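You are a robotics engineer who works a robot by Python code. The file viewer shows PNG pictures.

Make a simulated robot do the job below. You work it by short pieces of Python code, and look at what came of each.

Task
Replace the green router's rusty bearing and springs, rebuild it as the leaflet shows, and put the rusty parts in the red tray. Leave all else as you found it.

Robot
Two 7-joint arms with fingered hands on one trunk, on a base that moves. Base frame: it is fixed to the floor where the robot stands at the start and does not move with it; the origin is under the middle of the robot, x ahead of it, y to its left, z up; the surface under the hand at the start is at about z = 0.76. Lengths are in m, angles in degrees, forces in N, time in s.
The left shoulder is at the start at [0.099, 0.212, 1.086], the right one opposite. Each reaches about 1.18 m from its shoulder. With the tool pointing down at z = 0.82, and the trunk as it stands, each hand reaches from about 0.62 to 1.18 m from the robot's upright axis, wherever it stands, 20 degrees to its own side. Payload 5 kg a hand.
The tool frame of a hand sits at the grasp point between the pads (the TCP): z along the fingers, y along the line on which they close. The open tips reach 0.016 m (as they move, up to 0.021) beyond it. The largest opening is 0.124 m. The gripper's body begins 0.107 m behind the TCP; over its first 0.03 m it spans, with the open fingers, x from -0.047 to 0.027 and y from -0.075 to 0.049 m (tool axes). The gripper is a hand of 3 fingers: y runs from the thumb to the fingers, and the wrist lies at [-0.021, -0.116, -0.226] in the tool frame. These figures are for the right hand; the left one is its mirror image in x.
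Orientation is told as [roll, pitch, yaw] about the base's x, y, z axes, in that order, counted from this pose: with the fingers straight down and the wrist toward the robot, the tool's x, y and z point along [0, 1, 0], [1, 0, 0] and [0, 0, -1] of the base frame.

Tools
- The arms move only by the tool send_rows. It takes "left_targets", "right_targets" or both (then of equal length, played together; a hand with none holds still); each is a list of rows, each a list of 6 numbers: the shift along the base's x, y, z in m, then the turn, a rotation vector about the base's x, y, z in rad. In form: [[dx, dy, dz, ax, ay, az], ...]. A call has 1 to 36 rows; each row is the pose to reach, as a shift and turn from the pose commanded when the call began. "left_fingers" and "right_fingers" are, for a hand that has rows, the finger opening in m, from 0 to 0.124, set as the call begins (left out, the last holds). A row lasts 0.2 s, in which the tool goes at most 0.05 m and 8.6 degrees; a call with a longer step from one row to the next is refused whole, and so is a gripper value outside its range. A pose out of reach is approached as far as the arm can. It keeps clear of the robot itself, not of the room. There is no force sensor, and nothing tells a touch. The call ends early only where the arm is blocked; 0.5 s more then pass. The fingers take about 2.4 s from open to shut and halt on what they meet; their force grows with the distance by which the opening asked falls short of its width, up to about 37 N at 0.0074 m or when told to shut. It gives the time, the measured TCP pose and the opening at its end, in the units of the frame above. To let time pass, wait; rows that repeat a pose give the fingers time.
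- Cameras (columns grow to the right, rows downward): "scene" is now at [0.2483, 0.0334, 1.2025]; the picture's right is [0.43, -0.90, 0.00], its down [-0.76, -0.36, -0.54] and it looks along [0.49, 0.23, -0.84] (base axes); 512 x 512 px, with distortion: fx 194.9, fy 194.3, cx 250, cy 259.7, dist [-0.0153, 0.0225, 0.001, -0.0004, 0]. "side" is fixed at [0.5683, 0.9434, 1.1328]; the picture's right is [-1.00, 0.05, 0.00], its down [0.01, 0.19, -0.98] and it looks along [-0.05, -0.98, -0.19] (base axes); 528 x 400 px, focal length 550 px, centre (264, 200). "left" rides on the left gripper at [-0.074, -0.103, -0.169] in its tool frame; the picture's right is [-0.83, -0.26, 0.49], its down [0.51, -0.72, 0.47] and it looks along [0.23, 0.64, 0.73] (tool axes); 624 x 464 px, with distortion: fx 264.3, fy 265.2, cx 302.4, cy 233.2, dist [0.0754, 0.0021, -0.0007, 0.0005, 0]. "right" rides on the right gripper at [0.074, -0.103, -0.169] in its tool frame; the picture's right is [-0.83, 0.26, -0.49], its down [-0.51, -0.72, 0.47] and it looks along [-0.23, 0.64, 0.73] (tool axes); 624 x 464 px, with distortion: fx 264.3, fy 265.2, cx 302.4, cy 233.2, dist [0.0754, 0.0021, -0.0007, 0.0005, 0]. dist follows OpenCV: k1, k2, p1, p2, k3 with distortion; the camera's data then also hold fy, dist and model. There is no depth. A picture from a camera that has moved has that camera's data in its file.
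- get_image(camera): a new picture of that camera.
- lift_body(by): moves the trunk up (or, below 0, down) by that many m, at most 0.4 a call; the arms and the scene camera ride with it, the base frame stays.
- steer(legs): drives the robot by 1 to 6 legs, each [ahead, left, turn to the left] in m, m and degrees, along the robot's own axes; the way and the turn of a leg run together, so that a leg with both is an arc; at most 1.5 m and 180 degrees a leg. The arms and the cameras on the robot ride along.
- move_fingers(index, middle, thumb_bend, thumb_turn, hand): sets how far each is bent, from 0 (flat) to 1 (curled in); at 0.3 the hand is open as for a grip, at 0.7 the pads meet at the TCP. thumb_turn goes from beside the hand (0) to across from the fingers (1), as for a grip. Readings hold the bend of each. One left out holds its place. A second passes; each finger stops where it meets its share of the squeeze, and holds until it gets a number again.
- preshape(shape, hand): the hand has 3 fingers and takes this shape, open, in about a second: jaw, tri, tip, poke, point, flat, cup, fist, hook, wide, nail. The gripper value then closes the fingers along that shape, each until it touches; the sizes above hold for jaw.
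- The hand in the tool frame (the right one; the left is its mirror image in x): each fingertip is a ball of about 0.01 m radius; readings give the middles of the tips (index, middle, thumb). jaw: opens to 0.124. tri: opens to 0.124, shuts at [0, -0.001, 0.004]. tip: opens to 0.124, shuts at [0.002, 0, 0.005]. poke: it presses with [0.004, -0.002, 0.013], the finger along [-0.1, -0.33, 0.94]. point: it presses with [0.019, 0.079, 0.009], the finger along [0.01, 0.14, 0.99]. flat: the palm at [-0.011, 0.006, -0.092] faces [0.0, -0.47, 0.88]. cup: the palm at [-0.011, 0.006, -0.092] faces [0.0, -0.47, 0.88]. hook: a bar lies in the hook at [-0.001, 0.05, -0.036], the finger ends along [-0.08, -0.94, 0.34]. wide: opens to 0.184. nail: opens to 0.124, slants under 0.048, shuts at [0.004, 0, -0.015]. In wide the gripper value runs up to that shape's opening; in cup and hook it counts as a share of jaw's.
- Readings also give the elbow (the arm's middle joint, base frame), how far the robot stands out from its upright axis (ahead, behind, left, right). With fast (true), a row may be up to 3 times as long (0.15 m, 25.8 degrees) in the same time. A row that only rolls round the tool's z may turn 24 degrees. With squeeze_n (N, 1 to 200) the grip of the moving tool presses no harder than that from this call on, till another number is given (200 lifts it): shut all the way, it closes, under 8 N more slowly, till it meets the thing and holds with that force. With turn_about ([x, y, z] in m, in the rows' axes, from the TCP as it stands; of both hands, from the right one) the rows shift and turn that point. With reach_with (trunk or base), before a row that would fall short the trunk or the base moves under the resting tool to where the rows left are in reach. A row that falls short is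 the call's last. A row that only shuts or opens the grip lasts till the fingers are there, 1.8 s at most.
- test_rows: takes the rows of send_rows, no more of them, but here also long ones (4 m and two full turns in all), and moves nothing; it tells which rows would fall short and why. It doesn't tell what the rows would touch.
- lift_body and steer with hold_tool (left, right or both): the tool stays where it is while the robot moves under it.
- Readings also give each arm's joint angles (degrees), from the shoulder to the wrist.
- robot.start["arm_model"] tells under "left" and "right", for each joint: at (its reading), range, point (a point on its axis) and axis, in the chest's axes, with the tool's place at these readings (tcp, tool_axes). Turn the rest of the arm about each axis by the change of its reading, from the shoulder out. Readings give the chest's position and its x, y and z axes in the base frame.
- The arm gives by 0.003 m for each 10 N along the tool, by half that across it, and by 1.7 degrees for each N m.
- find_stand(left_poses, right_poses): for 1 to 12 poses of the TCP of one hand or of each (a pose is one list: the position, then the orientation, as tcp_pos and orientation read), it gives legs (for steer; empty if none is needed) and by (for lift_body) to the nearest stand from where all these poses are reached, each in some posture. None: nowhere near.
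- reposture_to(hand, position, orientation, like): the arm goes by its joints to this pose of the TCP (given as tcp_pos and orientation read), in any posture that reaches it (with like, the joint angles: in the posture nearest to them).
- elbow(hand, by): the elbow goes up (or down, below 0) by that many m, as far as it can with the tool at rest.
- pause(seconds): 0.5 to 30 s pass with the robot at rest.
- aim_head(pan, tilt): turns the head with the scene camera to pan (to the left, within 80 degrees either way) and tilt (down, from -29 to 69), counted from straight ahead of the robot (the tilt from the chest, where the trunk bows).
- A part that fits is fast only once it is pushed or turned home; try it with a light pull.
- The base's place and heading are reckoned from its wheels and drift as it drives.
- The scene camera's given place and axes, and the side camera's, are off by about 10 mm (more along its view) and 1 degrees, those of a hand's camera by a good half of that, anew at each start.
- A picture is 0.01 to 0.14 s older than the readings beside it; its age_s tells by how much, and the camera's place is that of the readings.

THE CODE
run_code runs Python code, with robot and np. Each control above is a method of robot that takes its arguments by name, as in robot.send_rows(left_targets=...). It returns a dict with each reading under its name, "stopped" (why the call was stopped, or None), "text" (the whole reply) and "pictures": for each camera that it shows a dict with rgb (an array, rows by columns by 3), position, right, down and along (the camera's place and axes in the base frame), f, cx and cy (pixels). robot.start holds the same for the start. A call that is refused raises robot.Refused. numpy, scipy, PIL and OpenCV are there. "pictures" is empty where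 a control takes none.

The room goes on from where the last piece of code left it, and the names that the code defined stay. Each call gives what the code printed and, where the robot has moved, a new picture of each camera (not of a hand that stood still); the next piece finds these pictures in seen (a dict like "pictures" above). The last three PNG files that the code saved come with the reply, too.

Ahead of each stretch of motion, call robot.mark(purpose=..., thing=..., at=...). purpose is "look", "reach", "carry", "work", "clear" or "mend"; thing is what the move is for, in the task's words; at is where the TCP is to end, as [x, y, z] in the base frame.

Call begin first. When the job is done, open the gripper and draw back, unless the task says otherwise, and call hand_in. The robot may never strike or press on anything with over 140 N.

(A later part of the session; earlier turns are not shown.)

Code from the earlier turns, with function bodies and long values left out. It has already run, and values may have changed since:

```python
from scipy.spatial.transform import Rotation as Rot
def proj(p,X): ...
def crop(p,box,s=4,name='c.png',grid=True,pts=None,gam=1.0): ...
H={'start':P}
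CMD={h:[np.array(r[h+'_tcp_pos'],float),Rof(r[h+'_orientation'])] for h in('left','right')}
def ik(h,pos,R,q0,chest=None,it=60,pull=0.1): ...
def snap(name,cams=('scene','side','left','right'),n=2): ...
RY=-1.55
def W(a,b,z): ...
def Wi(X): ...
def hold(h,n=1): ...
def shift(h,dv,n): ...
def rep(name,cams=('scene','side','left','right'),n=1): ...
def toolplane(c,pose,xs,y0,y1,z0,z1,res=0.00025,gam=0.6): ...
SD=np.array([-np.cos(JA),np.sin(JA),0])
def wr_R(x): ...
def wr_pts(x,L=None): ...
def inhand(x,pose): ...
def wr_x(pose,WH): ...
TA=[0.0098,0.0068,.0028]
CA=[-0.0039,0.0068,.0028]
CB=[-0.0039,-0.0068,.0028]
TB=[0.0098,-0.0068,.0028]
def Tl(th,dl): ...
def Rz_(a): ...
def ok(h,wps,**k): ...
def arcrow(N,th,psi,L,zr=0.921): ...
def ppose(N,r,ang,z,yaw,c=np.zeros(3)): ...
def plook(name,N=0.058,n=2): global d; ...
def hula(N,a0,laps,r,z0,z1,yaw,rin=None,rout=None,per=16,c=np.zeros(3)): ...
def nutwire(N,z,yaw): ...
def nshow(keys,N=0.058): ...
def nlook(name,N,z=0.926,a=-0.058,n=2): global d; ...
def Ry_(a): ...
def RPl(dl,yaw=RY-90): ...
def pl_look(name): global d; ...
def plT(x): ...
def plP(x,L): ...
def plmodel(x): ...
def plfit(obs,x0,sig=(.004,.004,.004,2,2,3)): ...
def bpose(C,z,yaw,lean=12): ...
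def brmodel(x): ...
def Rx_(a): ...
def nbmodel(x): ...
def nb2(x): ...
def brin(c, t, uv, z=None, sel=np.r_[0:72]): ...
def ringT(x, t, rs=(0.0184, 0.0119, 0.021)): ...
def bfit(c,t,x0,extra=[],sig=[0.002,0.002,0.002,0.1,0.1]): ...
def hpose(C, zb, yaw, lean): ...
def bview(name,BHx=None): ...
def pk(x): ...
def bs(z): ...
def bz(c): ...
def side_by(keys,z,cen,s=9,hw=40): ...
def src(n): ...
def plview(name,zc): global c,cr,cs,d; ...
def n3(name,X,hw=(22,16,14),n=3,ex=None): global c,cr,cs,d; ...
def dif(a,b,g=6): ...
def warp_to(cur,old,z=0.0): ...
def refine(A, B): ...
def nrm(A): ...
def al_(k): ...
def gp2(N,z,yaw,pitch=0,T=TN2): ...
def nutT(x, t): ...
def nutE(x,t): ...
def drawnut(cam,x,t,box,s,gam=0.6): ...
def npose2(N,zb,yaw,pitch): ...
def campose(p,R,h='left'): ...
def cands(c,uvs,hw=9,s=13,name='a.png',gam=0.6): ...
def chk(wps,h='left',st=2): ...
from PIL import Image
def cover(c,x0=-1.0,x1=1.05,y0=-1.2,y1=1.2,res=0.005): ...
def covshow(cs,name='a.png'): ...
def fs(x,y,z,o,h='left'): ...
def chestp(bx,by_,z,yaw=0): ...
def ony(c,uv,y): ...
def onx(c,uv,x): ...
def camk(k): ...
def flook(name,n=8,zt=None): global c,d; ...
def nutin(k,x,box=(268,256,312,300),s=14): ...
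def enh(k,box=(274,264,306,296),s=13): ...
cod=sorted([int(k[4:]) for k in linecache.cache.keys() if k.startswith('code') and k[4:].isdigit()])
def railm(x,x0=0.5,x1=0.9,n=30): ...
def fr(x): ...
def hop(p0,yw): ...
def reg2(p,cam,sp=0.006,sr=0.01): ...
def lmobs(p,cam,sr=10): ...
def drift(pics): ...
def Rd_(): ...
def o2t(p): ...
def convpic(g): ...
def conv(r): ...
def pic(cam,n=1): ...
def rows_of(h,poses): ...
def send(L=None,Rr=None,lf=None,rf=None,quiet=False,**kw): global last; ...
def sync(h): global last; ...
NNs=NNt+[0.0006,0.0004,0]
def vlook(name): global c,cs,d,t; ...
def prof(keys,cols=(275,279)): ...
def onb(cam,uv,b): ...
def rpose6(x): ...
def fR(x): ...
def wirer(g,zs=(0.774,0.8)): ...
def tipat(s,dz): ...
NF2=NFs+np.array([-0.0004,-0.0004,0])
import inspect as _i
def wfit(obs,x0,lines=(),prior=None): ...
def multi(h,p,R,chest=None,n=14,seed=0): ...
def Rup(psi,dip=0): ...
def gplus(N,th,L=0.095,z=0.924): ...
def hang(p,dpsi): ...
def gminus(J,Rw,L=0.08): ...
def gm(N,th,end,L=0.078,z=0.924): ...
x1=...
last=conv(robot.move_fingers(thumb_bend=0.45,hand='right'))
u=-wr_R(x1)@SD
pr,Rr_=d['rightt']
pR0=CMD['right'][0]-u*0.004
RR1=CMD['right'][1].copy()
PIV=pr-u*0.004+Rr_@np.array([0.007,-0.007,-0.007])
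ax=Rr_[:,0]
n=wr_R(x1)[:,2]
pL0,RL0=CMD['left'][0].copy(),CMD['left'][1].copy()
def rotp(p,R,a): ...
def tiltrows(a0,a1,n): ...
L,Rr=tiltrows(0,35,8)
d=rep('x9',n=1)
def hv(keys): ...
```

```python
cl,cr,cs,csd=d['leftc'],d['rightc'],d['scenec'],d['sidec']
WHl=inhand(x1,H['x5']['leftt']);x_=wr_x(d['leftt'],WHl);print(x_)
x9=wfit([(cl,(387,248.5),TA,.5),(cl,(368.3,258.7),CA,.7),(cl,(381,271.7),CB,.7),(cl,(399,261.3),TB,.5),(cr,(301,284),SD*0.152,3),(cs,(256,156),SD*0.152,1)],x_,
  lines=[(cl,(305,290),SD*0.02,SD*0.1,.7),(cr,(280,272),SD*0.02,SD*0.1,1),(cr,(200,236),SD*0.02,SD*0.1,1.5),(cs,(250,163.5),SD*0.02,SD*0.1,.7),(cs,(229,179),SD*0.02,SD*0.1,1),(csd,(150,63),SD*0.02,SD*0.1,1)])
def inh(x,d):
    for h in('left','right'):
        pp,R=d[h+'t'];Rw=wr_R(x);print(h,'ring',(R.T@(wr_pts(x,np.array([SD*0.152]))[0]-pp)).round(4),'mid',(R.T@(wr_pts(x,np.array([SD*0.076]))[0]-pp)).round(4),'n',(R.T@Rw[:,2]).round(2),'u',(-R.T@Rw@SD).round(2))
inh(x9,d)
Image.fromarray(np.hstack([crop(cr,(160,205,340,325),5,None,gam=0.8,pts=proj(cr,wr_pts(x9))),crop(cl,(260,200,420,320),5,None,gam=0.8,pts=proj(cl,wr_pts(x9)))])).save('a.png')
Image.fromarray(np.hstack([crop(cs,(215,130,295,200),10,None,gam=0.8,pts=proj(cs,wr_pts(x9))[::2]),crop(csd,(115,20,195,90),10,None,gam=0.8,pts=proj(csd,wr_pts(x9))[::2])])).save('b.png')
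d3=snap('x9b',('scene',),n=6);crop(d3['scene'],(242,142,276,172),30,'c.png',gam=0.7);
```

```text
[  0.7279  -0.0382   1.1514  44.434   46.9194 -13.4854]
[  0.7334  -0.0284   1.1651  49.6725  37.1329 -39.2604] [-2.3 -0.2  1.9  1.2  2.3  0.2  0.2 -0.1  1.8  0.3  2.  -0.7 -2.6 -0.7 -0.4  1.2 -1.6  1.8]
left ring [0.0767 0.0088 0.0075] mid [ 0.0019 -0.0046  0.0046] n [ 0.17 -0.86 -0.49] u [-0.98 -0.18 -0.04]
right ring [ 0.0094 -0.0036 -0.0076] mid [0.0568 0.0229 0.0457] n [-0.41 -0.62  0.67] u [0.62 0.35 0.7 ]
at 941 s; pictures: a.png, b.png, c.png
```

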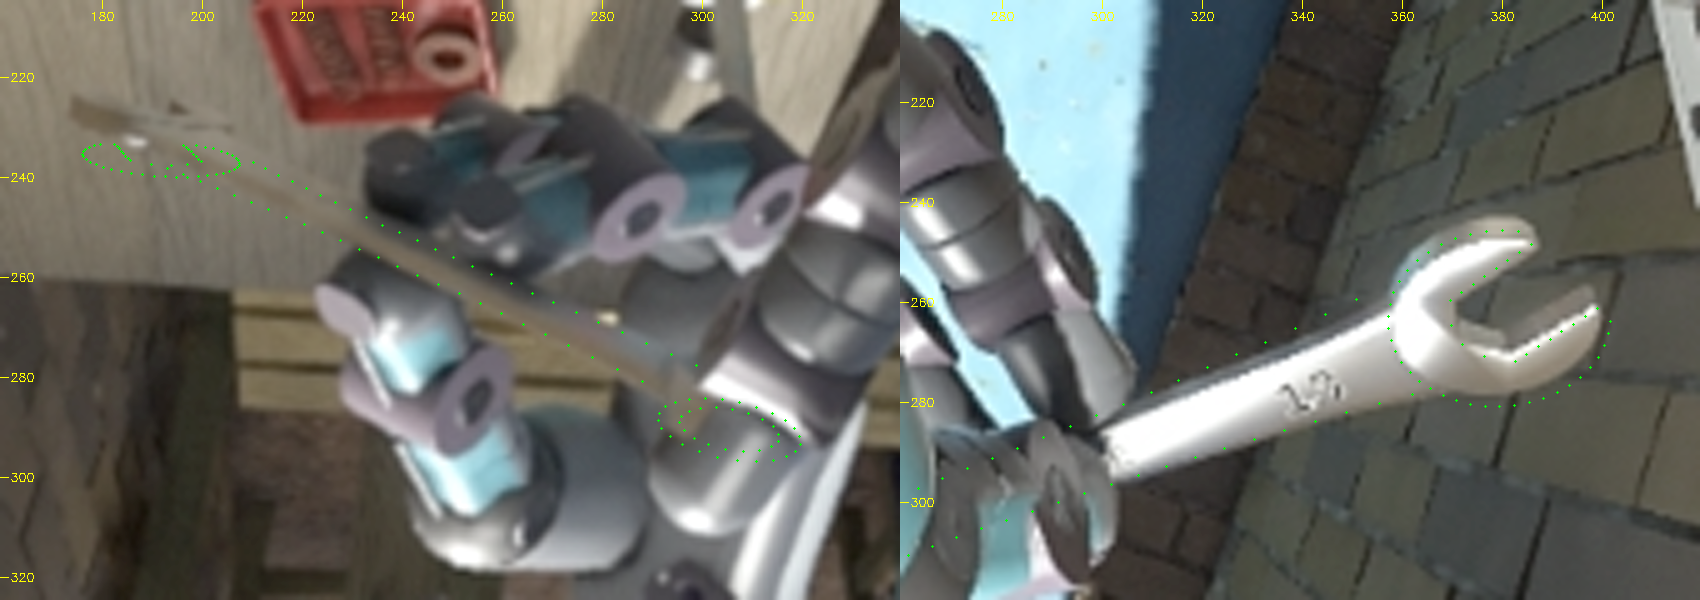

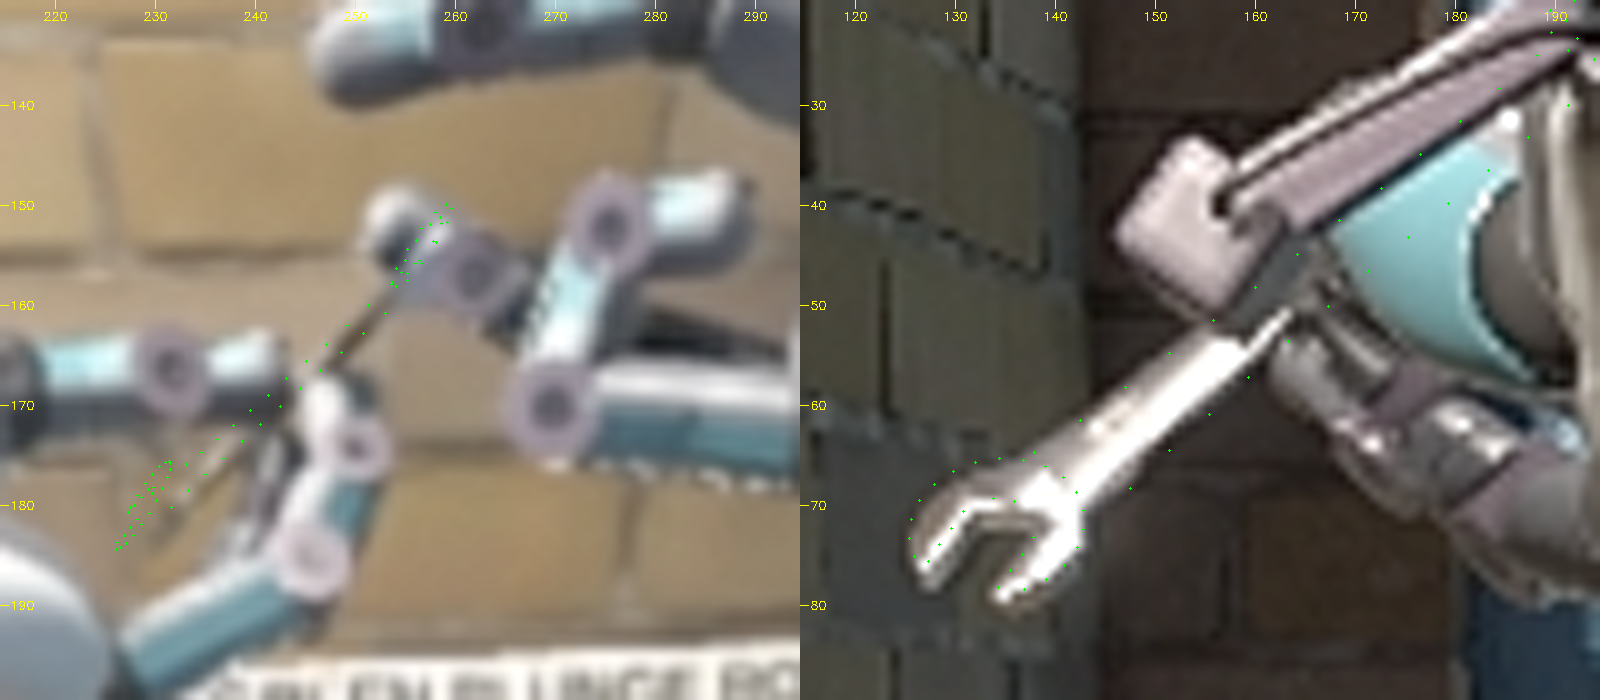

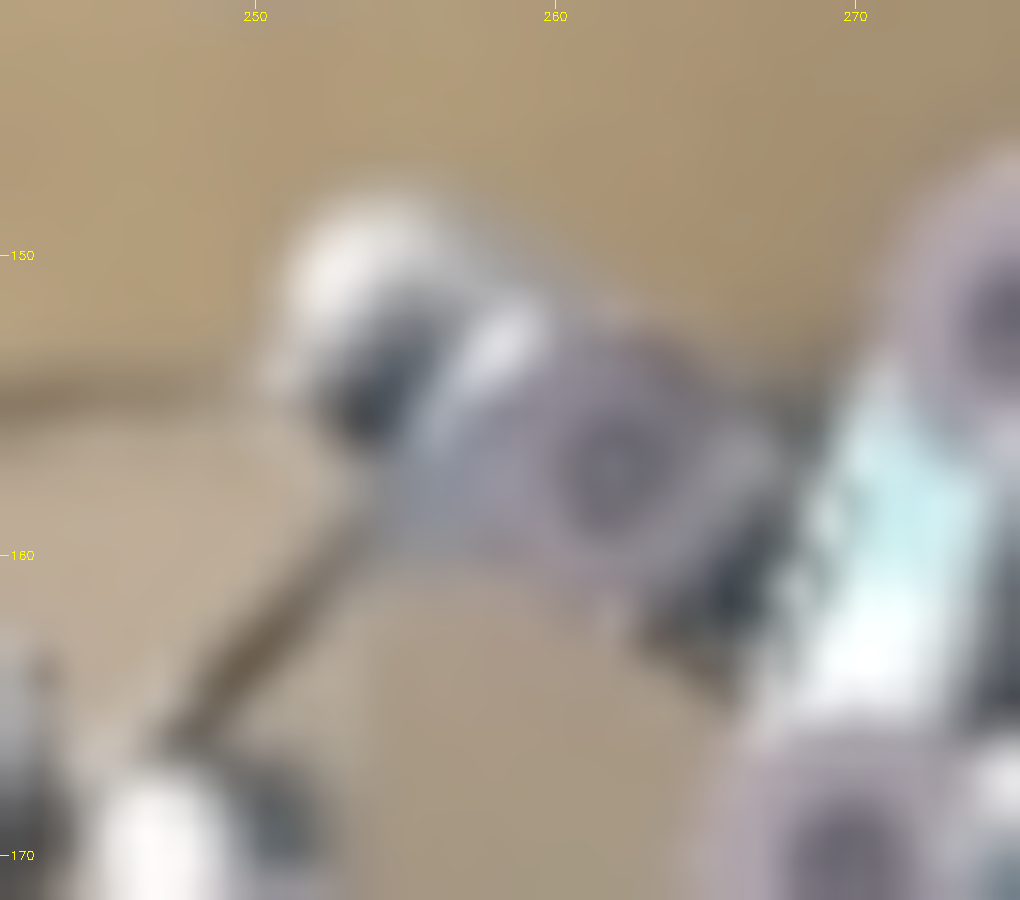

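```python
def rot_about(p,R,c,axis,a):
    Q=Rot.from_rotvec(np.array(axis)/np.linalg.norm(axis)*np.radians(a)).as_matrix();return c+Q@(p-c),Q@R
pl,Rl=d['leftt'];pr,Rr_=d['rightt'];Rw=wr_R(x9);u=-Rw@SD
RC=wr_pts(x9,np.array([SD*0.152]))[0]
pL1,RL1=rot_about(*CMD['left'],pl+Rl@[0,0,0.003],Rl[:,0],20)
w=RL1[:,2];print(w,(Rot.from_rotvec(w*0.3).as_matrix()@u)@Rw[:,2])
sg=np.sign((Rot.from_rotvec(w*0.3).as_matrix()@u)@Rw[:,2])
pL0,RL0=CMD['left'][0].copy(),CMD['left'][1].copy();pR0,RR1=CMD['right'][0].copy(),CMD['right'][1].copy()
L=[];Rr=[]
for t in np.linspace(0,1,9)[1:]:
    p,R=rot_about(pL0,RL0,pl+Rl@[0,0,0.003],Rl[:,0],20*min(1,t*1.6))
    L.append(rot_about(p,R,RC,w*sg,14*t));Rr.append(rot_about(pR0,RR1,RC,w*sg,-10*t))
t=robot.test_rows(left_targets=rows_of('left',L),right_targets=rows_of('right',Rr))['text'];print(t)
if 'every row' in t:
    send(L=L,Rr=Rr);d=rep('x10',n=1);hv(['x9','x10'])
```

```text
[ 0.7496 -0.5422  0.3796] 0.29122988113194415
every row is in reach
left fingertips at the last pose, as now bent (base frame): [[0.685, -0.051, 1.211], [0.669, -0.07, 1.225], [0.681, -0.045, 1.229]]
right fingertips at the last pose, as now bent (base frame): [[0.634, -0.093, 1.262], [0.59, -0.148, 1.282], [0.632, -0.075, 1.296]]
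t 942.8 stopped None
left [0.6769, -0.0518, 1.2188] [123.5, 46.8, -100.82] w 0.0058 err mm [-3.4 -5.4 -0.5] deg [ 0.5 -0.2 -0.5] 
   tips [[-0.0095, 0.0076, 0.0025], [0.0156, 0.0086, 0.0052], [0.0001, -0.0089, 0.0026]] q [-57.8, 132.5, 85.5, 118.4, 25.9, -12.6, -77.9]
right [0.6249, -0.0836, 1.2546] [-48.4, 64.6, -161.92] w 0.0187 err mm [-0.7  5.   0.5] deg [ 0.6 -0.6  1. ] 
   tips [[0.0074, -0.0174, -0.0058], [-0.0119, -0.0025, -0.0715], [-0.0136, -0.0411, 0.0041]] q [111.5, 49.1, -55.3, 103.4, -66.6, 85.6, 1.5]
left true tcp [ 0.679  -0.0507  1.2183] router [ 0.0453  0.0461 -0.0385] dev mm [-1.3 -4.3 -0.9] deg [ 0.2 -0.4 -0.5]
right true tcp [ 0.6257 -0.0833  1.255 ] router [-0.0072  0.012  -0.0019] dev mm [0.1 5.3 0.9] deg [ 0.7 -0.8  1.1]
at 943 s; pictures: scene, right, left, side, a.png, b.png, c.png
```

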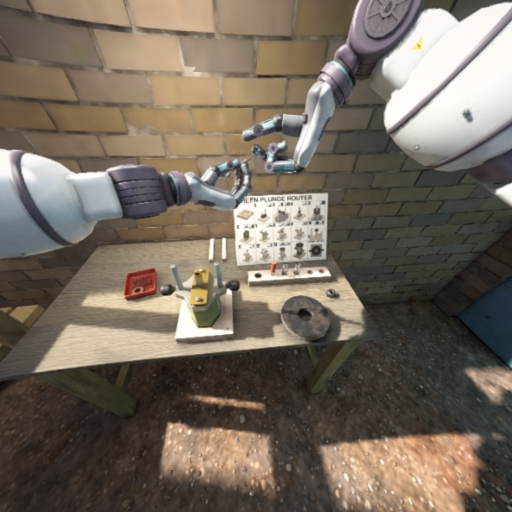

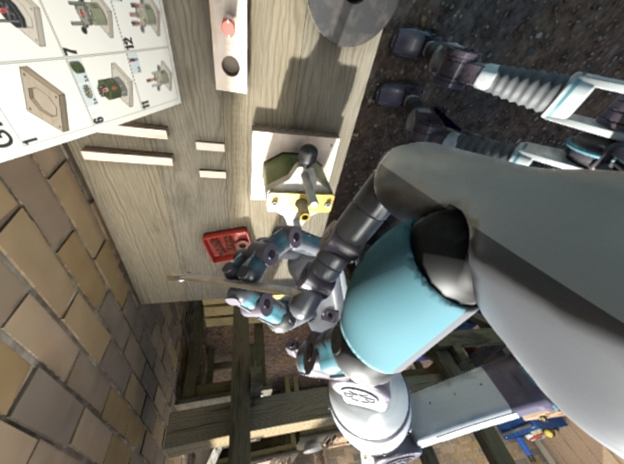

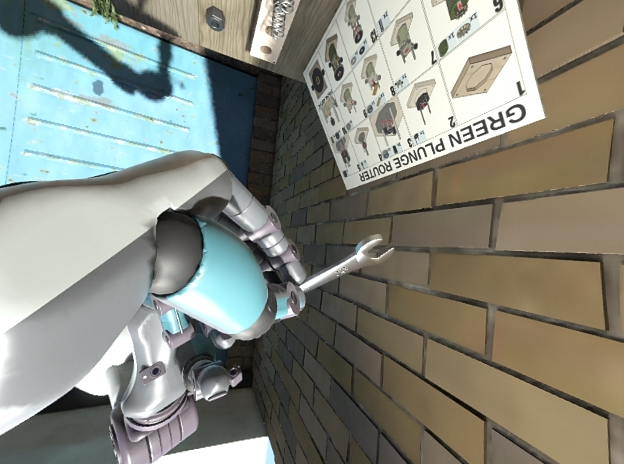

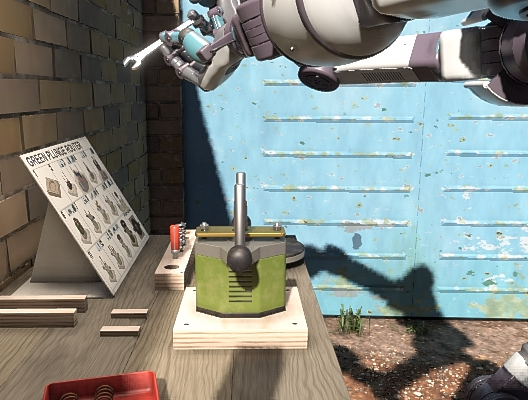

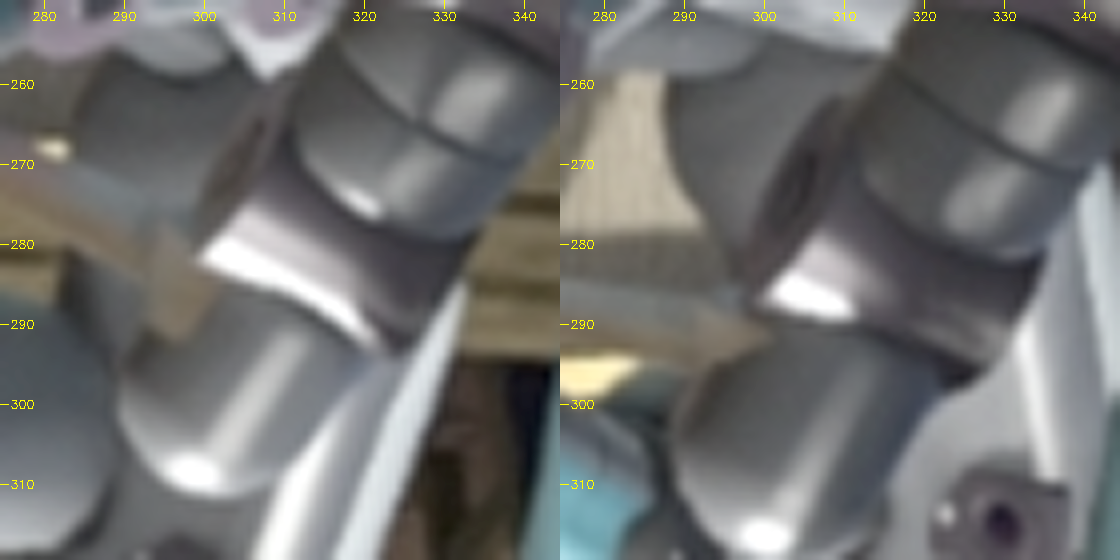

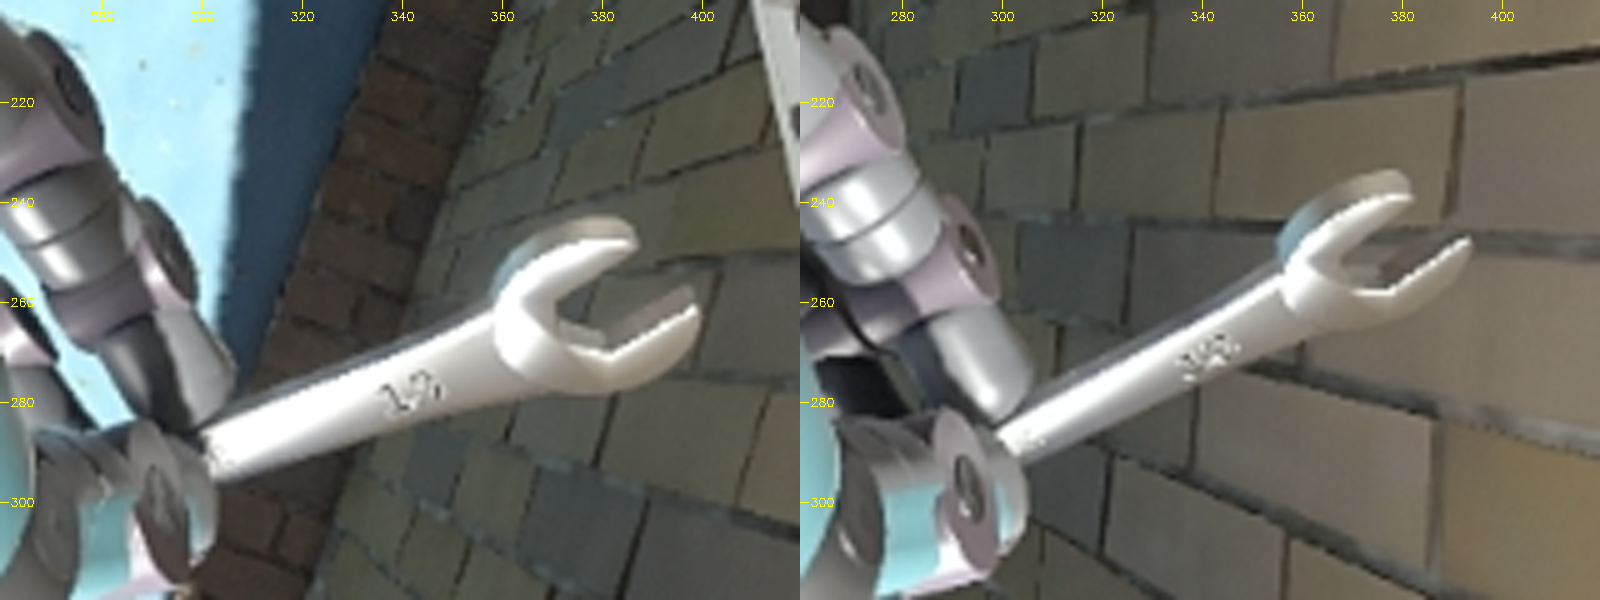

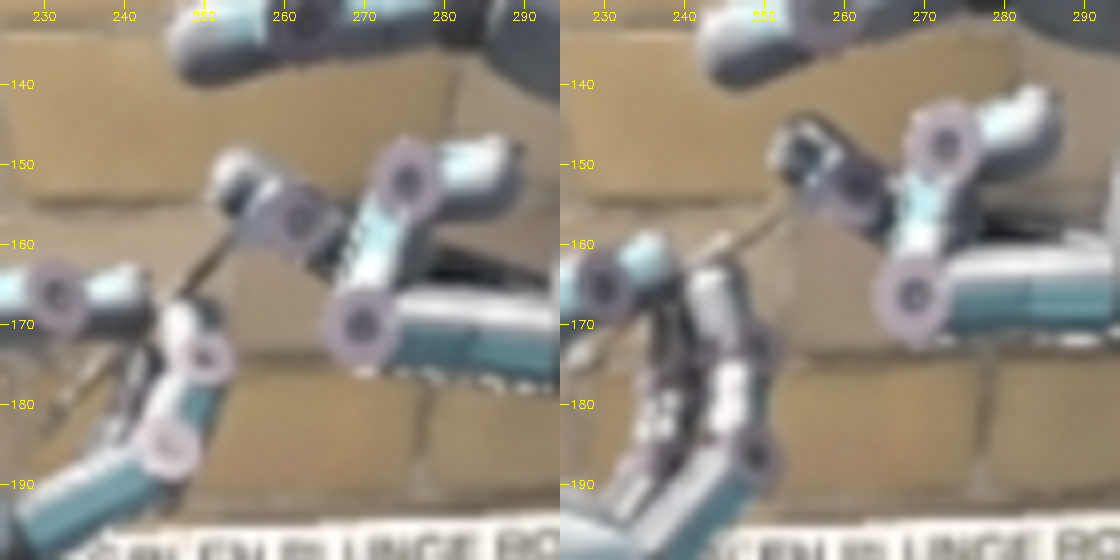

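```python
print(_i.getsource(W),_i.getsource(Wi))
import re as _re
for i in range(1,425):
    try: s=cod(i)
    except Exception as e: continue
    if s and isinstance(s,str):
        for ln in s.split('\n'):
            if _re.search(r'(^|[;\s])RC(\[.*\])?\s*[\+\-]?=',ln): print(i,ln[:200])
print(np.array([0.6789,-0.0603,0])-Rz_(RY)@[0.1271,-0.1419,0],np.array([0.6142,0.0631,0])-Rz_(RY)@[0.0591,-0.0203,0])
for k in('x5','x6','x7','x8','x9','x10'): print(k,H[k]['r']['right_bend'],H[k]['r']['right_fingertips'][0])
```

```text
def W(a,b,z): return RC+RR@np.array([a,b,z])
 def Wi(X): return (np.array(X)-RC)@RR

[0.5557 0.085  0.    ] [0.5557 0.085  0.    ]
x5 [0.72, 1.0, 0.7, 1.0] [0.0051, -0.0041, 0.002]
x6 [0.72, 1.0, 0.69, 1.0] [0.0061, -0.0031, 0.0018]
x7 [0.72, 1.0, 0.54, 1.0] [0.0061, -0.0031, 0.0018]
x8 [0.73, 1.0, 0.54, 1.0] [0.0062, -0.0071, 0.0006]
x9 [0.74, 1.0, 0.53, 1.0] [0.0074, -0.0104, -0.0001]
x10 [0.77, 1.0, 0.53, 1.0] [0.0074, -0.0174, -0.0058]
at 943 s; pictures: none, as the robot has not moved
```

```python
RING9=RC.copy();RC=np.array([0.5557,0.0850,0.]);print(Wi(NF2),Wi(NNs))
d=rep('x10',n=4);cl,cr,cs,csd=d['leftc'],d['rightc'],d['scenec'],d['sidec']
x_=wr_x(d['leftt'],inhand(x1,H['x5']['leftt']))
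x10=wfit([(cl,(382,239),TA,.5),(cl,(364.7,251.3),CA,.8),(cl,(377,258.5),CB,.7),(cl,(394,248),TB,.5),(cr,(303,290),SD*0.152,4),(cs,(256.5,153),SD*0.152,1),(cs,(221,176),[0,0,0],1.5),(csd,(132.5,61.5),[0,0,0],1)],x_,
  lines=[(cl,(305,287),SD*0.02,SD*0.1,.7),(cr,(280,289.5),SD*0.02,SD*0.1,1),(cr,(200,280.5),SD*0.02,SD*0.1,1.5),(cs,(249,158.7),SD*0.02,SD*0.1,.7)])
inh(x10,d)
Image.fromarray(np.hstack([crop(cr,(155,235,345,335),5,None,gam=0.7,pts=proj(cr,wr_pts(x10))),crop(cl,(260,215,410,315),5,None,gam=0.8,pts=proj(cl,wr_pts(x10)))])).save('a.png')
Image.fromarray(np.hstack([crop(cs,(210,120,295,200),10,None,gam=0.8,pts=proj(cs,wr_pts(x10))[::2]),crop(csd,(115,0,200,80),10,None,gam=0.8,pts=proj(csd,wr_pts(x10))[::2])])).save('b.png')
pr,Rr_=d['rightt']
Image.fromarray(np.hstack([toolplane(cs,d['rightt'],-0.003,-0.07,0.08,-0.12,0.03,gam=0.8),toolplane(H['x5']['scenec'],H['x5']['rightt'],-0.003,-0.07,0.08,-0.12,0.03,gam=0.8)])).save('c.png')
```

```text
[0.0578 0.     0.    ] [-0.0577  0.0005  0.    ]
left true tcp [ 0.679  -0.0507  1.2183] router [ 0.1269 -0.1323  1.2183] dev mm [-1.3 -4.3 -0.9] deg [ 0.2 -0.4 -0.5]
right true tcp [ 0.6257 -0.0833  1.2551] router [ 0.0745 -0.1663  1.2551] dev mm [0.1 5.3 1. ] deg [ 0.7 -0.8  1.1]
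[  0.7304  -0.01     1.183   57.2061  32.4098 -38.4578] [-1.   0.6  2.2 -0.2  2.2  0.9 -0.9 -0.2  0.9  0.7  1.2 -1.7  1.  -0.6  1.1  1.  -2.8 -0.1 -0.6  1.8]
left ring [0.0776 0.0018 0.0082] mid [ 0.0019 -0.0032  0.0052] n [ 0.07 -0.97 -0.23] u [-1.   -0.07 -0.04]
right ring [ 0.0087 -0.0103 -0.01  ] mid [0.0449 0.0014 0.0558] n [-0.6  -0.66  0.45] u [0.48 0.15 0.87]
at 943 s; pictures: a.png, b.png, c.png
```

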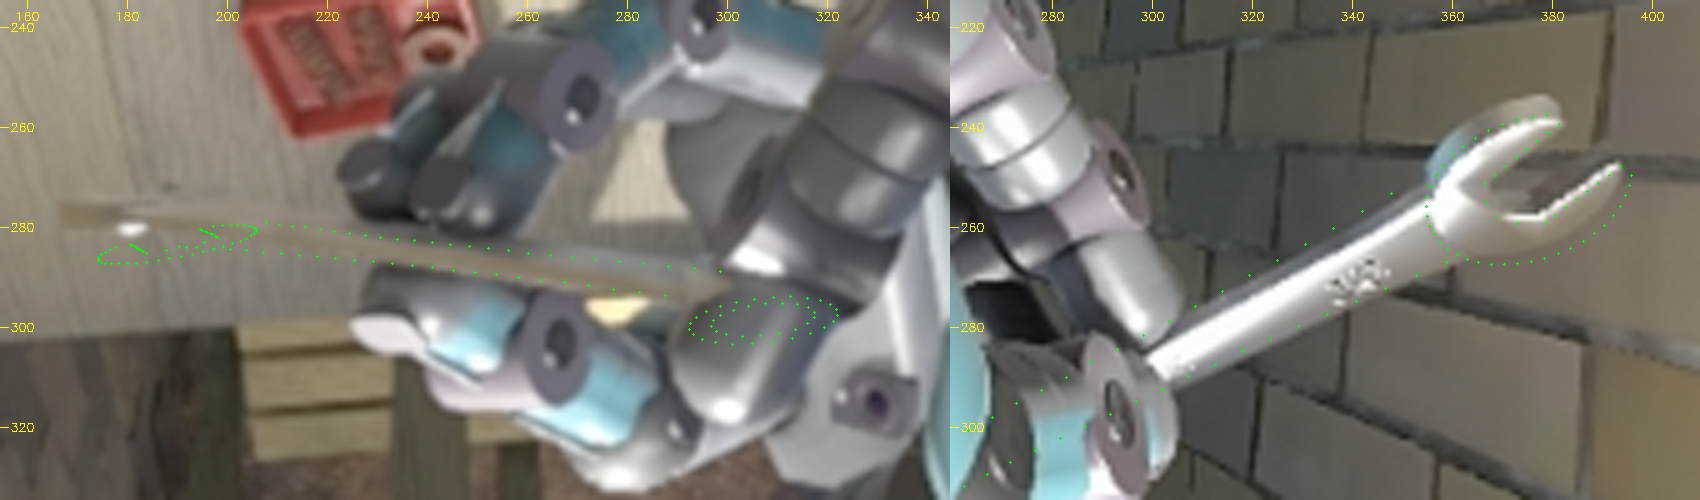

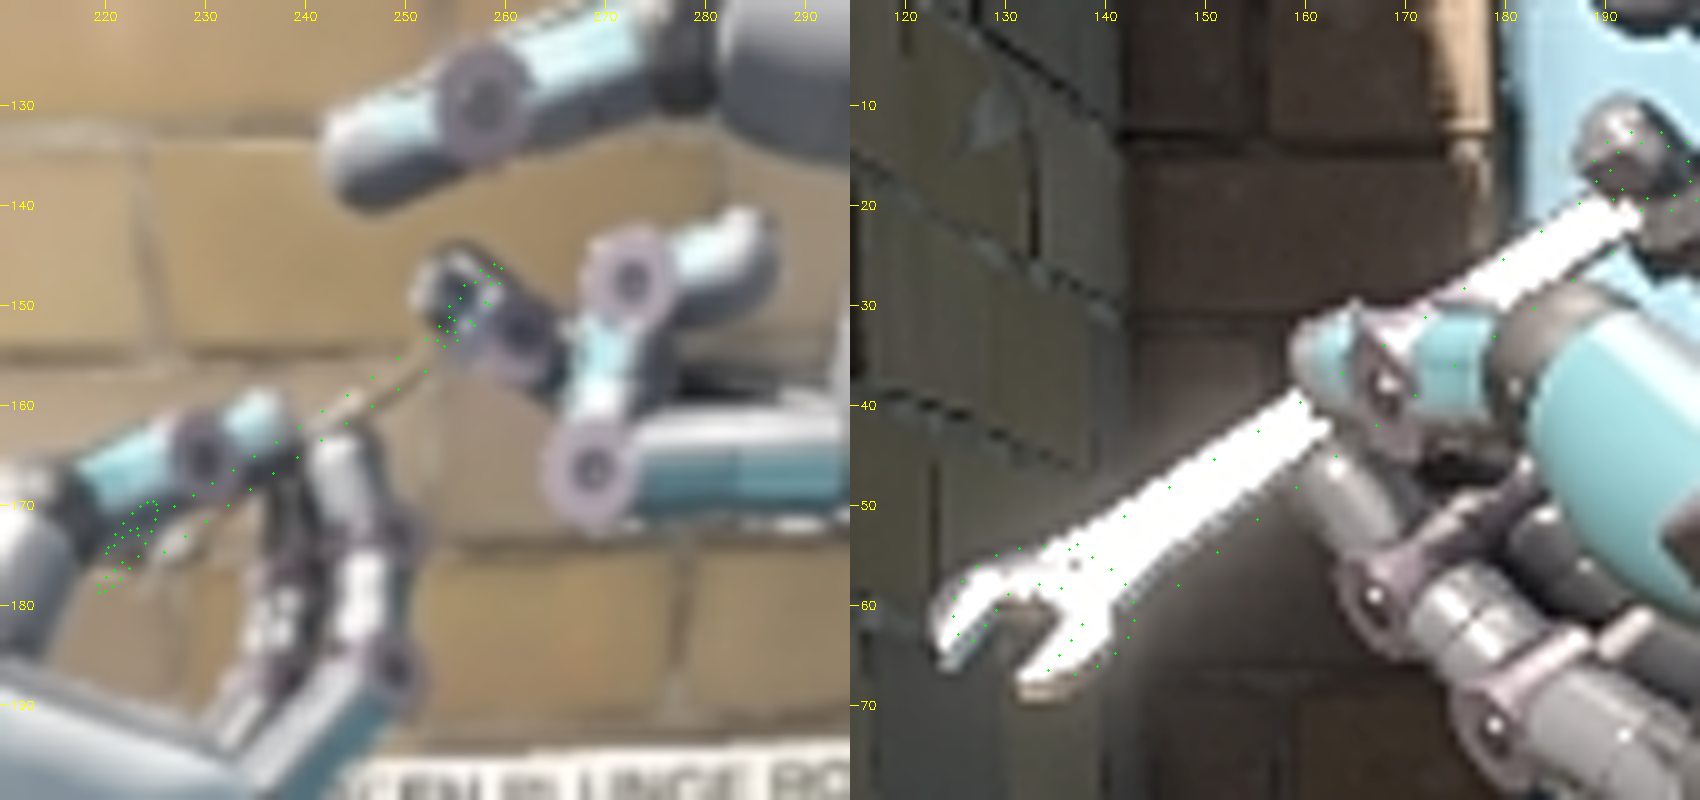

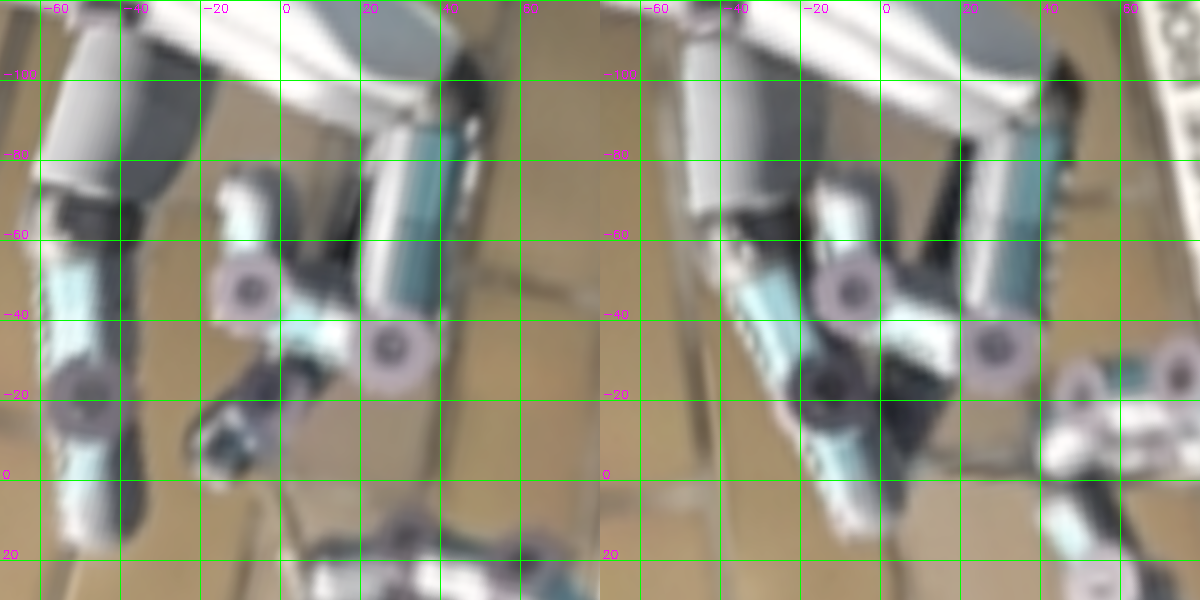

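```python
rowsH=[(v['r']['clock'],k,v['r']['right_fingertips'][0],v['r']['right_fingertips'][2],v['r'].get('right_bend'),v['r'].get('right_gripper_width')) for k,v in H.items() if isinstance(v,dict) and 'r' in v and v['r'].get('right_shape')=='tip' and v['r'].get('clock',0)>150]
prev=None
for r in sorted(rowsH,key=lambda t:t[0]):
    key=(tuple(r[2]),tuple(r[3]))
    if key!=prev: print(r,'gap',np.linalg.norm(np.subtract(r[2],r[3])).round(4))
    prev=key
keys=[k for k in('w13','w21','w22','w25','w29','w35','u25','v7','v12','s921') if k in H and 'right' in H[k]]
T=[crop(H[k]['right'],(280,262,336,325),6,None,gam=0.7) for k in keys]
while len(T)<10: T.append(T[0]*0)
Image.fromarray(np.vstack([np.hstack(T[:5]),np.hstack(T[5:10])])).save('a.png');print(keys)
```

```text
(316.9, 'w11', [0.0007, 0.0288, 0.0055], [-0.0008, -0.0308, 0.0036], [0.57, 0.93, 0.57, 1.0], 0.0406) gap 0.0596
(321.1, 'w13', [0.0042, 0.0079, 0.0041], [0.0004, -0.0078, 0.0034], [0.7, 0.97, 0.7, 1.0], 0.0035) gap 0.0162
(328.5, 'w14', [0.0047, 0.0078, 0.0033], [0.001, -0.0082, 0.0034], [0.7, 1.0, 0.7, 1.0], 0.0019) gap 0.0164
(330.1, 'w15', [0.0042, 0.0081, 0.0042], [0.0015, -0.0083, 0.0035], [0.7, 1.0, 0.71, 1.0], 0.0029) gap 0.0166
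(333.9, 'w17', [0.0009, 0.027, 0.0059], [0.0013, -0.0319, 0.0031], [0.57, 0.93, 0.56, 1.0], 0.0382) gap 0.059
(335.4, 'w19', [0.0009, 0.027, 0.0059], [-0.0004, -0.0285, 0.0031], [0.57, 0.93, 0.58, 1.0], 0.0342) gap 0.0556
(339.0, 'w21', [0.0031, 0.0058, 0.0045], [-0.002, -0.0107, 0.0033], [0.7, 0.94, 0.69, 1.0], 0.0) gap 0.0173
(344.3, 'w22', [0.0031, 0.0058, 0.0045], [0.0016, -0.0102, 0.0029], [0.7, 1.0, 0.7, 1.0], 0.0) gap 0.0161
(349.2, 'w24', [0.0031, 0.0058, 0.0045], [0.0014, -0.0109, 0.0029], [0.7, 1.0, 0.69, 1.0], 0.0) gap 0.0169
(351.3, 'w25', [0.0042, 0.0044, 0.005], [-0.0017, -0.0098, 0.003], [0.71, 1.0, 0.7, 1.0], 0.0) gap 0.0155
(354.2, 'w26', [0.0034, 0.0057, 0.0047], [0.0008, -0.0107, 0.003], [0.7, 1.0, 0.69, 1.0], 0.0) gap 0.0167
(356.9, 'w27', [0.0055, 0.0056, 0.0048], [0.0038, -0.0097, 0.0027], [0.7, 1.0, 0.69, 1.0], 0.0) gap 0.0155
(359.3, 'w28', [0.0045, 0.006, 0.0048], [0.0048, -0.0107, 0.0027], [0.7, 1.0, 0.7, 1.0], 0.0) gap 0.0168
(362.1, 'w29', [0.0039, 0.0037, 0.0042], [0.0, -0.0101, 0.0027], [0.71, 1.0, 0.7, 1.0], 0.0) gap 0.0144
(366.2, 'w30', [0.0065, 0.0028, 0.0045], [0.0004, -0.0098, 0.0028], [0.71, 1.0, 0.7, 1.0], 0.0) gap 0.0141
(369.8, 'w32', [0.0041, 0.0044, 0.0037], [-0.0008, -0.0089, 0.0017], [0.71, 1.0, 0.7, 1.0], 0.0) gap 0.0143
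(373.6, 'w34', [0.0041, 0.0044, 0.0037], [0.0016, -0.0094, 0.0032], [0.71, 1.0, 0.7, 1.0], 0.0) gap 0.014
(375.9, 'w35', [0.0043, 0.0028, 0.0047], [0.001, -0.0096, 0.0027], [0.71, 1.0, 0.7, 1.0], 0.0) gap 0.013
(380.8, 'p0', [0.0039, 0.0052, 0.0038], [0.002, -0.0091, 0.0019], [0.71, 1.0, 0.7, 1.0], 0.0) gap 0.0146
(384.6, 'p1', [0.0039, 0.0052, 0.0038], [0.0011, -0.0092, 0.003], [0.71, 1.0, 0.7, 1.0], 0.0) gap 0.0147
(391.4, 'p2', [0.0041, 0.0029, 0.0036], [0.0011, -0.0074, 0.0023], [0.71, 1.0, 0.71, 1.0], 0.0) gap 0.0108
(405.2, 'p5', [0.0053, 0.003, 0.004], [0.0011, -0.0074, 0.0023], [0.71, 1.0, 0.71, 1.0], 0.0) gap 0.0113
(412.1, 'p7', [0.0053, 0.003, 0.004], [0.0007, -0.0065, 0.002], [0.71, 1.0, 0.71, 1.0], 0.0) gap 0.0107
(414.6, 'p8', [0.0053, 0.003, 0.004], [0.0021, -0.0082, 0.0021], [0.71, 1.0, 0.71, 1.0], 0.0) gap 0.0118
(429.0, 'p9', [0.0049, 0.0035, 0.0034], [0.0017, -0.0069, 0.0017], [0.71, 1.0, 0.71, 1.0], 0.0) gap 0.011
(433.4, 'p10', [0.0049, 0.0035, 0.0034], [0.0012, -0.0072, 0.002], [0.71, 1.0, 0.71, 1.0], 0.0) gap 0.0114
(454.5, 'p11', [0.0053, 0.003, 0.0044], [0.002, -0.0069, 0.0012], [0.71, 1.0, 0.71, 1.0], 0.0) gap 0.0109
(482.8, 'q8', [0.0036, 0.0028, 0.0045], [0.0011, -0.007, 0.0019], [0.71, 1.0, 0.71, 1.0], 0.0) gap 0.0104
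(515.3, 'q16', [0.0036, 0.0028, 0.0045], [-0.0005, -0.0075, 0.0024], [0.71, 1.0, 0.71, 1.0], 0.0) gap 0.0113
(520.3, 'q17', [0.0043, 0.0035, 0.0037], [0.0001, -0.0073, 0.0019], [0.71, 1.0, 0.71, 1.0], 0.0) gap 0.0117
(527.4, 'q20', [0.0043, 0.0035, 0.0037], [0.0009, -0.0073, 0.0016], [0.71, 1.0, 0.71, 1.0], 0.0) gap 0.0115
(532.4, 'q21', [0.0043, 0.0035, 0.0037], [0.0014, -0.0068, 0.0019], [0.71, 1.0, 0.71, 1.0], 0.0) gap 0.0109
(546.5, 'r3', [0.0043, 0.0035, 0.0037], [0.0018, -0.0074, 0.0031], [0.71, 1.0, 0.71, 1.0], 0.0) gap 0.0112
(547.5, 'r4', [0.0043, 0.0035, 0.0037], [0.0018, -0.0072, 0.0017], [0.71, 1.0, 0.71, 1.0], 0.0) gap 0.0112
(555.4, 'r6', [0.0045, 0.0026, 0.0049], [0.001, -0.0082, 0.0015], [0.7, 1.0, 0.71, 1.0], 0.0) gap 0.0119
(559.6, 'r7', [0.0045, 0.0026, 0.0049], [0.0, -0.0079, 0.0024], [0.7, 1.0, 0.71, 1.0], 0.0) gap 0.0117
(563.8, 'r10', [0.0041, 0.0026, 0.0043], [0.001, -0.0064, 0.0015], [0.71, 1.0, 0.71, 1.0], 0.0) gap 0.0099
(570.9, 'r12', [0.0053, 0.0028, 0.0041], [0.0005, -0.0066, 0.0021], [0.71, 1.0, 0.72, 1.0], 0.0) gap 0.0107
(573.5, 'r13', [0.0053, 0.0028, 0.0041], [0.0008, -0.0077, 0.002], [0.71, 1.0, 0.71, 1.0], 0.0) gap 0.0116
(586.6, 'r21', [0.0041, 0.0027, 0.0045], [0.0008, -0.0077, 0.002], [0.71, 1.0, 0.71, 1.0], 0.0) gap 0.0112
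(592.0, 'r22', [0.0041, 0.0027, 0.0045], [-0.0007, -0.0061, 0.0015], [0.71, 1.0, 0.71, 1.0], 0.0) gap 0.0105
(636.0, 's21', [0.0046, 0.0028, 0.0042], [0.0011, -0.0076, 0.0022], [0.71, 1.0, 0.71, 1.0], 0.0) gap 0.0112
(640.1, 's23', [0.0046, 0.0028, 0.0042], [0.0003, -0.007, 0.0027], [0.71, 1.0, 0.71, 1.0], 0.0) gap 0.0108
(648.9, 's27', [0.005, 0.003, 0.0044], [0.0003, -0.0059, 0.0025], [0.71, 1.0, 0.71, 1.0], 0.0) gap 0.0102
(775.1, 'u5', [0.005, 0.003, 0.0044], [0.0013, -0.0062, 0.002], [0.71, 1.0, 0.71, 1.0], 0.0) gap 0.0102
(843.4, 'v4', [0.0033, 0.0036, 0.005], [0.0006, -0.0062, 0.0024], [0.71, 1.0, 0.71, 1.0], 0.0) gap 0.0105
(857.2, 'v5', [0.0041, 0.0037, 0.0044], [0.0015, -0.0069, 0.0022], [0.71, 1.0, 0.71, 1.0], 0.0) gap 0.0111
(868.0, 'v6', [0.0035, 0.0022, 0.0042], [-0.0006, -0.0069, 0.0022], [0.71, 1.0, 0.71, 1.0], 0.0) gap 0.0102
(872.0, 'v8', [0.0052, 0.0025, 0.004], [-0.0006, -0.0069, 0.0022], [0.71, 1.0, 0.71, 1.0], 0.0) gap 0.0112
(873.8, 'v9', [0.0032, 0.003, 0.0039], [0.0011, -0.0072, 0.0022], [0.71, 1.0, 0.71, 1.0], 0.0) gap 0.0106
(887.2, 'v11', [0.006, 0.0023, 0.0053], [-0.0002, -0.0086, 0.0022], [0.7, 1.0, 0.71, 1.0], 0.0) gap 0.0129
(895.3, 'v13', [0.0048, 0.0006, 0.0044], [-0.0043, -0.0082, 0.0019], [0.71, 1.0, 0.71, 1.0], 0.0) gap 0.0129
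(898.4, 'w51', [0.0048, 0.0006, 0.0044], [-0.0031, -0.0082, 0.0027], [0.71, 1.0, 0.71, 1.0], 0.0) gap 0.0119
(902.7, 'w54', [0.0052, 0.0011, 0.004], [-0.0031, -0.0082, 0.0027], [0.71, 1.0, 0.71, 1.0], 0.0) gap 0.0125
(908.9, 'v14', [0.0069, 0.0013, 0.0042], [-0.0031, -0.0082, 0.0027], [0.71, 1.0, 0.7, 1.0], 0.0) gap 0.0139
(920.7, 'v15', [0.0048, -0.003, 0.0018], [-0.0069, -0.0028, 0.0001], [0.72, 1.0, 0.7, 1.0], 0.0) gap 0.0118
(930.6, 'x0', [0.0048, -0.003, 0.0018], [-0.0067, -0.0021, 0.0009], [0.72, 1.0, 0.7, 1.0], 0.0) gap 0.0116
(935.2, 'x5', [0.0051, -0.0041, 0.002], [-0.0067, -0.0021, 0.0009], [0.72, 1.0, 0.7, 1.0], 0.0) gap 0.012
['w13', 'w21', 'w22', 'w25', 'w29', 'w35', 'u25', 'v7', 'v12', 's921']
at 943 s; pictures: a.png
```

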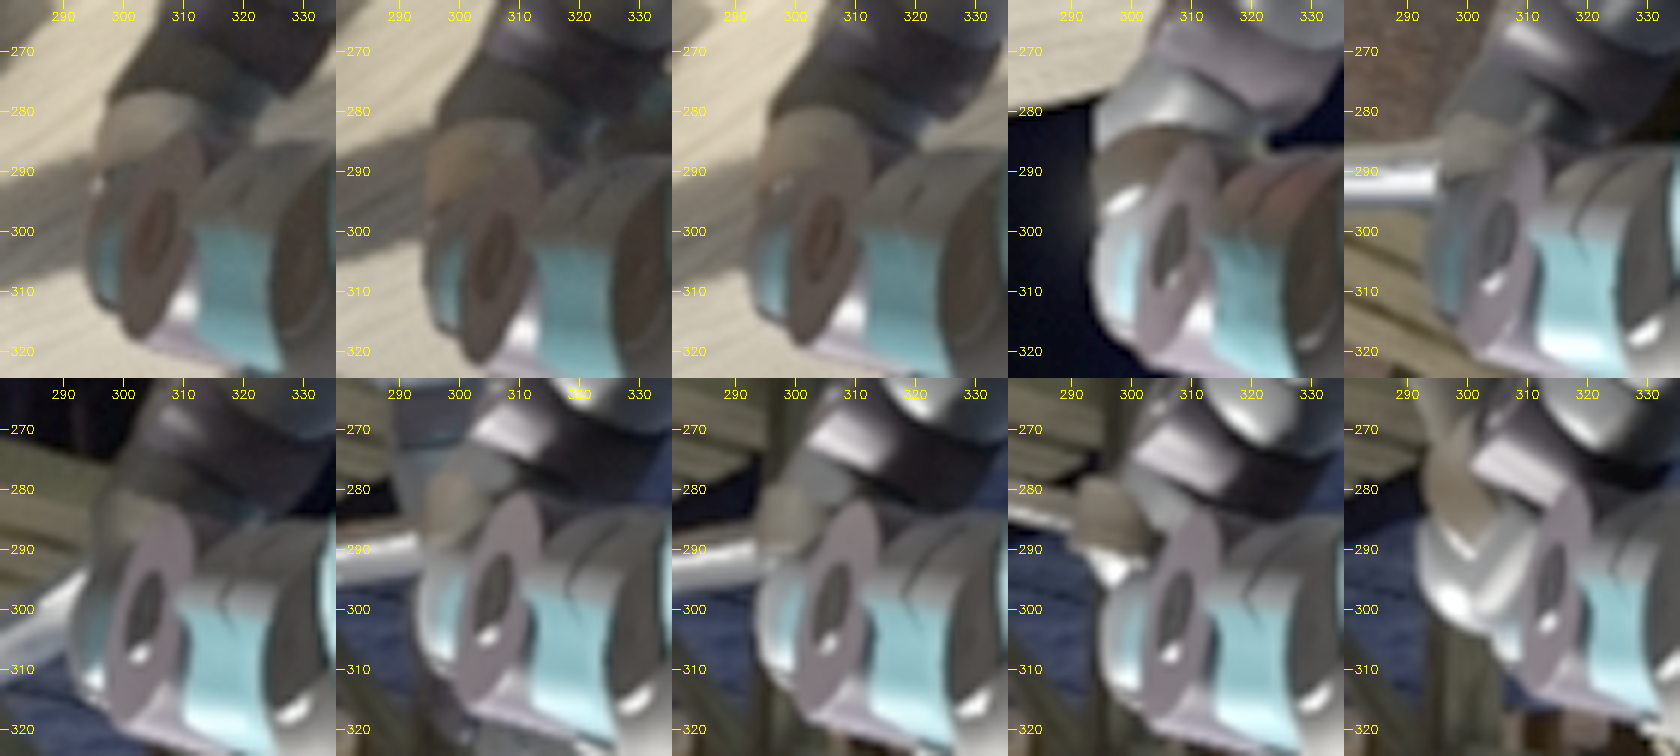

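```python
pr,Rr_=d['rightt'];pl,Rl=d['leftt']
LK=np.array([0,-0.73,0.68]);LK/=np.linalg.norm(LK);ell=Rr_@LK
tipw=pr+Rr_@np.array(last['right_fingertips'][0]);CEN=tipw-ell*0.008
pL0,RL0=CMD['left'][0].copy(),CMD['left'][1].copy();pR0,RR1=CMD['right'][0].copy(),CMD['right'][1].copy()
def twist(a,kl=0.5,pull=0): 
    l=rot_about(pL0,RL0,CEN,ell,a*kl);return (l[0]+ell*pull,l[1]),rot_about(pR0,RR1,CEN,ell,-a*(1-kl))
print('ell',ell)
for a in(-60,60):
  for kl in(0,0.5,1):
    S=[twist(b,kl) for b in np.linspace(0,a,9)[1:]]
    ql=np.array(last['left_joint angles']);qr=np.array(last['right_joint angles'])
    for l,r in S: ql,el,ml,ptl=ik('left',*l,ql,it=25);qr,er,mr,ptr=ik('right',*r,qr,it=25)
    uu=r[1].T@l[1]@np.array([-1,-0.07,-0.04])
    print(a,kl,'u in right',uu.round(2),'L',ql.round(0),round(el,3),ptl[5].round(2),'R',qr.round(0),round(er,3),ptr[5].round(2))
```

```text
ell [0.5274 0.7086 0.4688]
-60 0 u in right [ 0.87 -0.39  0.31] L [-50. 133.  76. 118.   0. -11. -49.] 0.0 [0.51 0.14 1.23] R [109.  40. -66.  74. -14. 104. -13.] 0.0 [ 0.76 -0.3   1.29]
-60 0.5 u in right [ 0.87 -0.39  0.31] L [ -63.  139.   80.  102.   62.   29. -132.] 0.0 [0.6  0.14 1.13] R [114.  47. -65.  87. -37.  91. -11.] 0.0 [ 0.68 -0.3   1.38]
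-60 1 u in right [ 0.87 -0.39  0.31] L [ -65.  147.   77.   80.   49.   64. -130.] 0.1 [0.72 0.16 1.09] R [118.  52. -65. 103. -63.  81.   0.] 0.0 [ 0.58 -0.26  1.43]
60 0 u in right [-0.43  0.18  0.89] L [-50. 133.  76. 118.   0. -11. -49.] 0.0 [0.51 0.14 1.23] R [ 131.   47.  -83.  128. -123.   91.   36.] 0.0 [ 0.42 -0.11  1.38]
60 0.5 u in right [-0.43  0.18  0.89] L [-24. 140.  62. 122.  66. -28. -79.] 0.0 [0.47 0.1  1.35] R [124.  52. -70. 118. -93.  80.  18.] 0.0 [ 0.48 -0.19  1.43]
60 1 u in right [-0.43  0.18  0.89] L [-27. 147.  78. 112.  98. -64. -88.] 0.009 [0.48 0.03 1.45] R [118.  52. -65. 103. -63.  81.   0.] 0.0 [ 0.58 -0.26  1.43]
at 943 s; pictures: none, as the robot has not moved
```

```python
send(L=hold('left',1),squeeze_n=37,quiet=True)
Rr=[twist(a,0)[1] for a in np.linspace(0,-45,8)[1:]]
t=robot.test_rows(right_targets=rows_of('right',Rr))['text'];print(t[:60])
if 'every row' in t: send(Rr=Rr)
d=rep('x11',n=2);print(last['left_fingertips'],last['right_bend'],last['left_tcp_pos'])
def hv(keys):
    Image.fromarray(np.hstack([crop(H[k]['right'],(270,255,345,330),8,None,gam=0.7) for k in keys])).save('a.png')
    Image.fromarray(np.hstack([crop(H[k]['left'],(260,200,420,320),5,None,gam=0.8) for k in keys])).save('b.png')
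    Image.fromarray(np.hstack([crop(H[k]['scene'],(225,120,295,190),8,None,gam=0.8) for k in keys])).save('c.png')
hv(['x10','x11'])
```

```text
every row is in reach
right fingertips at the last pose, as 
t 945.7 stopped None
right [0.618, -0.0912, 1.2636] [-92.5, 35.3, -176.22] w 0.0222 err mm [-0.7 -1.8  0.6] deg [-0.1 -0.1 -0. ] 
   tips [[0.0068, -0.0137, -0.0028], [-0.0119, -0.0025, -0.0715], [-0.0138, -0.0437, 0.0042]] q [103.0, 40.2, -50.1, 80.4, -33.1, 101.7, -6.1]
left true tcp [ 0.6817 -0.0474  1.2178] router [ 0.1295 -0.1289  1.2178] dev mm [ 1.3 -1.  -1.4] deg [ 0.  -0.3 -0.4]
right true tcp [ 0.6186 -0.0905  1.2617] router [ 0.0677 -0.1738  1.2617] dev mm [-0.  -1.2 -1.3] deg [ 0.  -0.1 -0.1]
[[-0.0085, 0.0075, 0.0048], [0.0169, 0.0016, 0.003], [0.0024, 0.001, 0.0002]] [0.75, 1.0, 0.53, 1.0] [0.679, -0.0483, 1.2199]
at 946 s; pictures: scene, right, left, side, a.png, b.png, c.png
```

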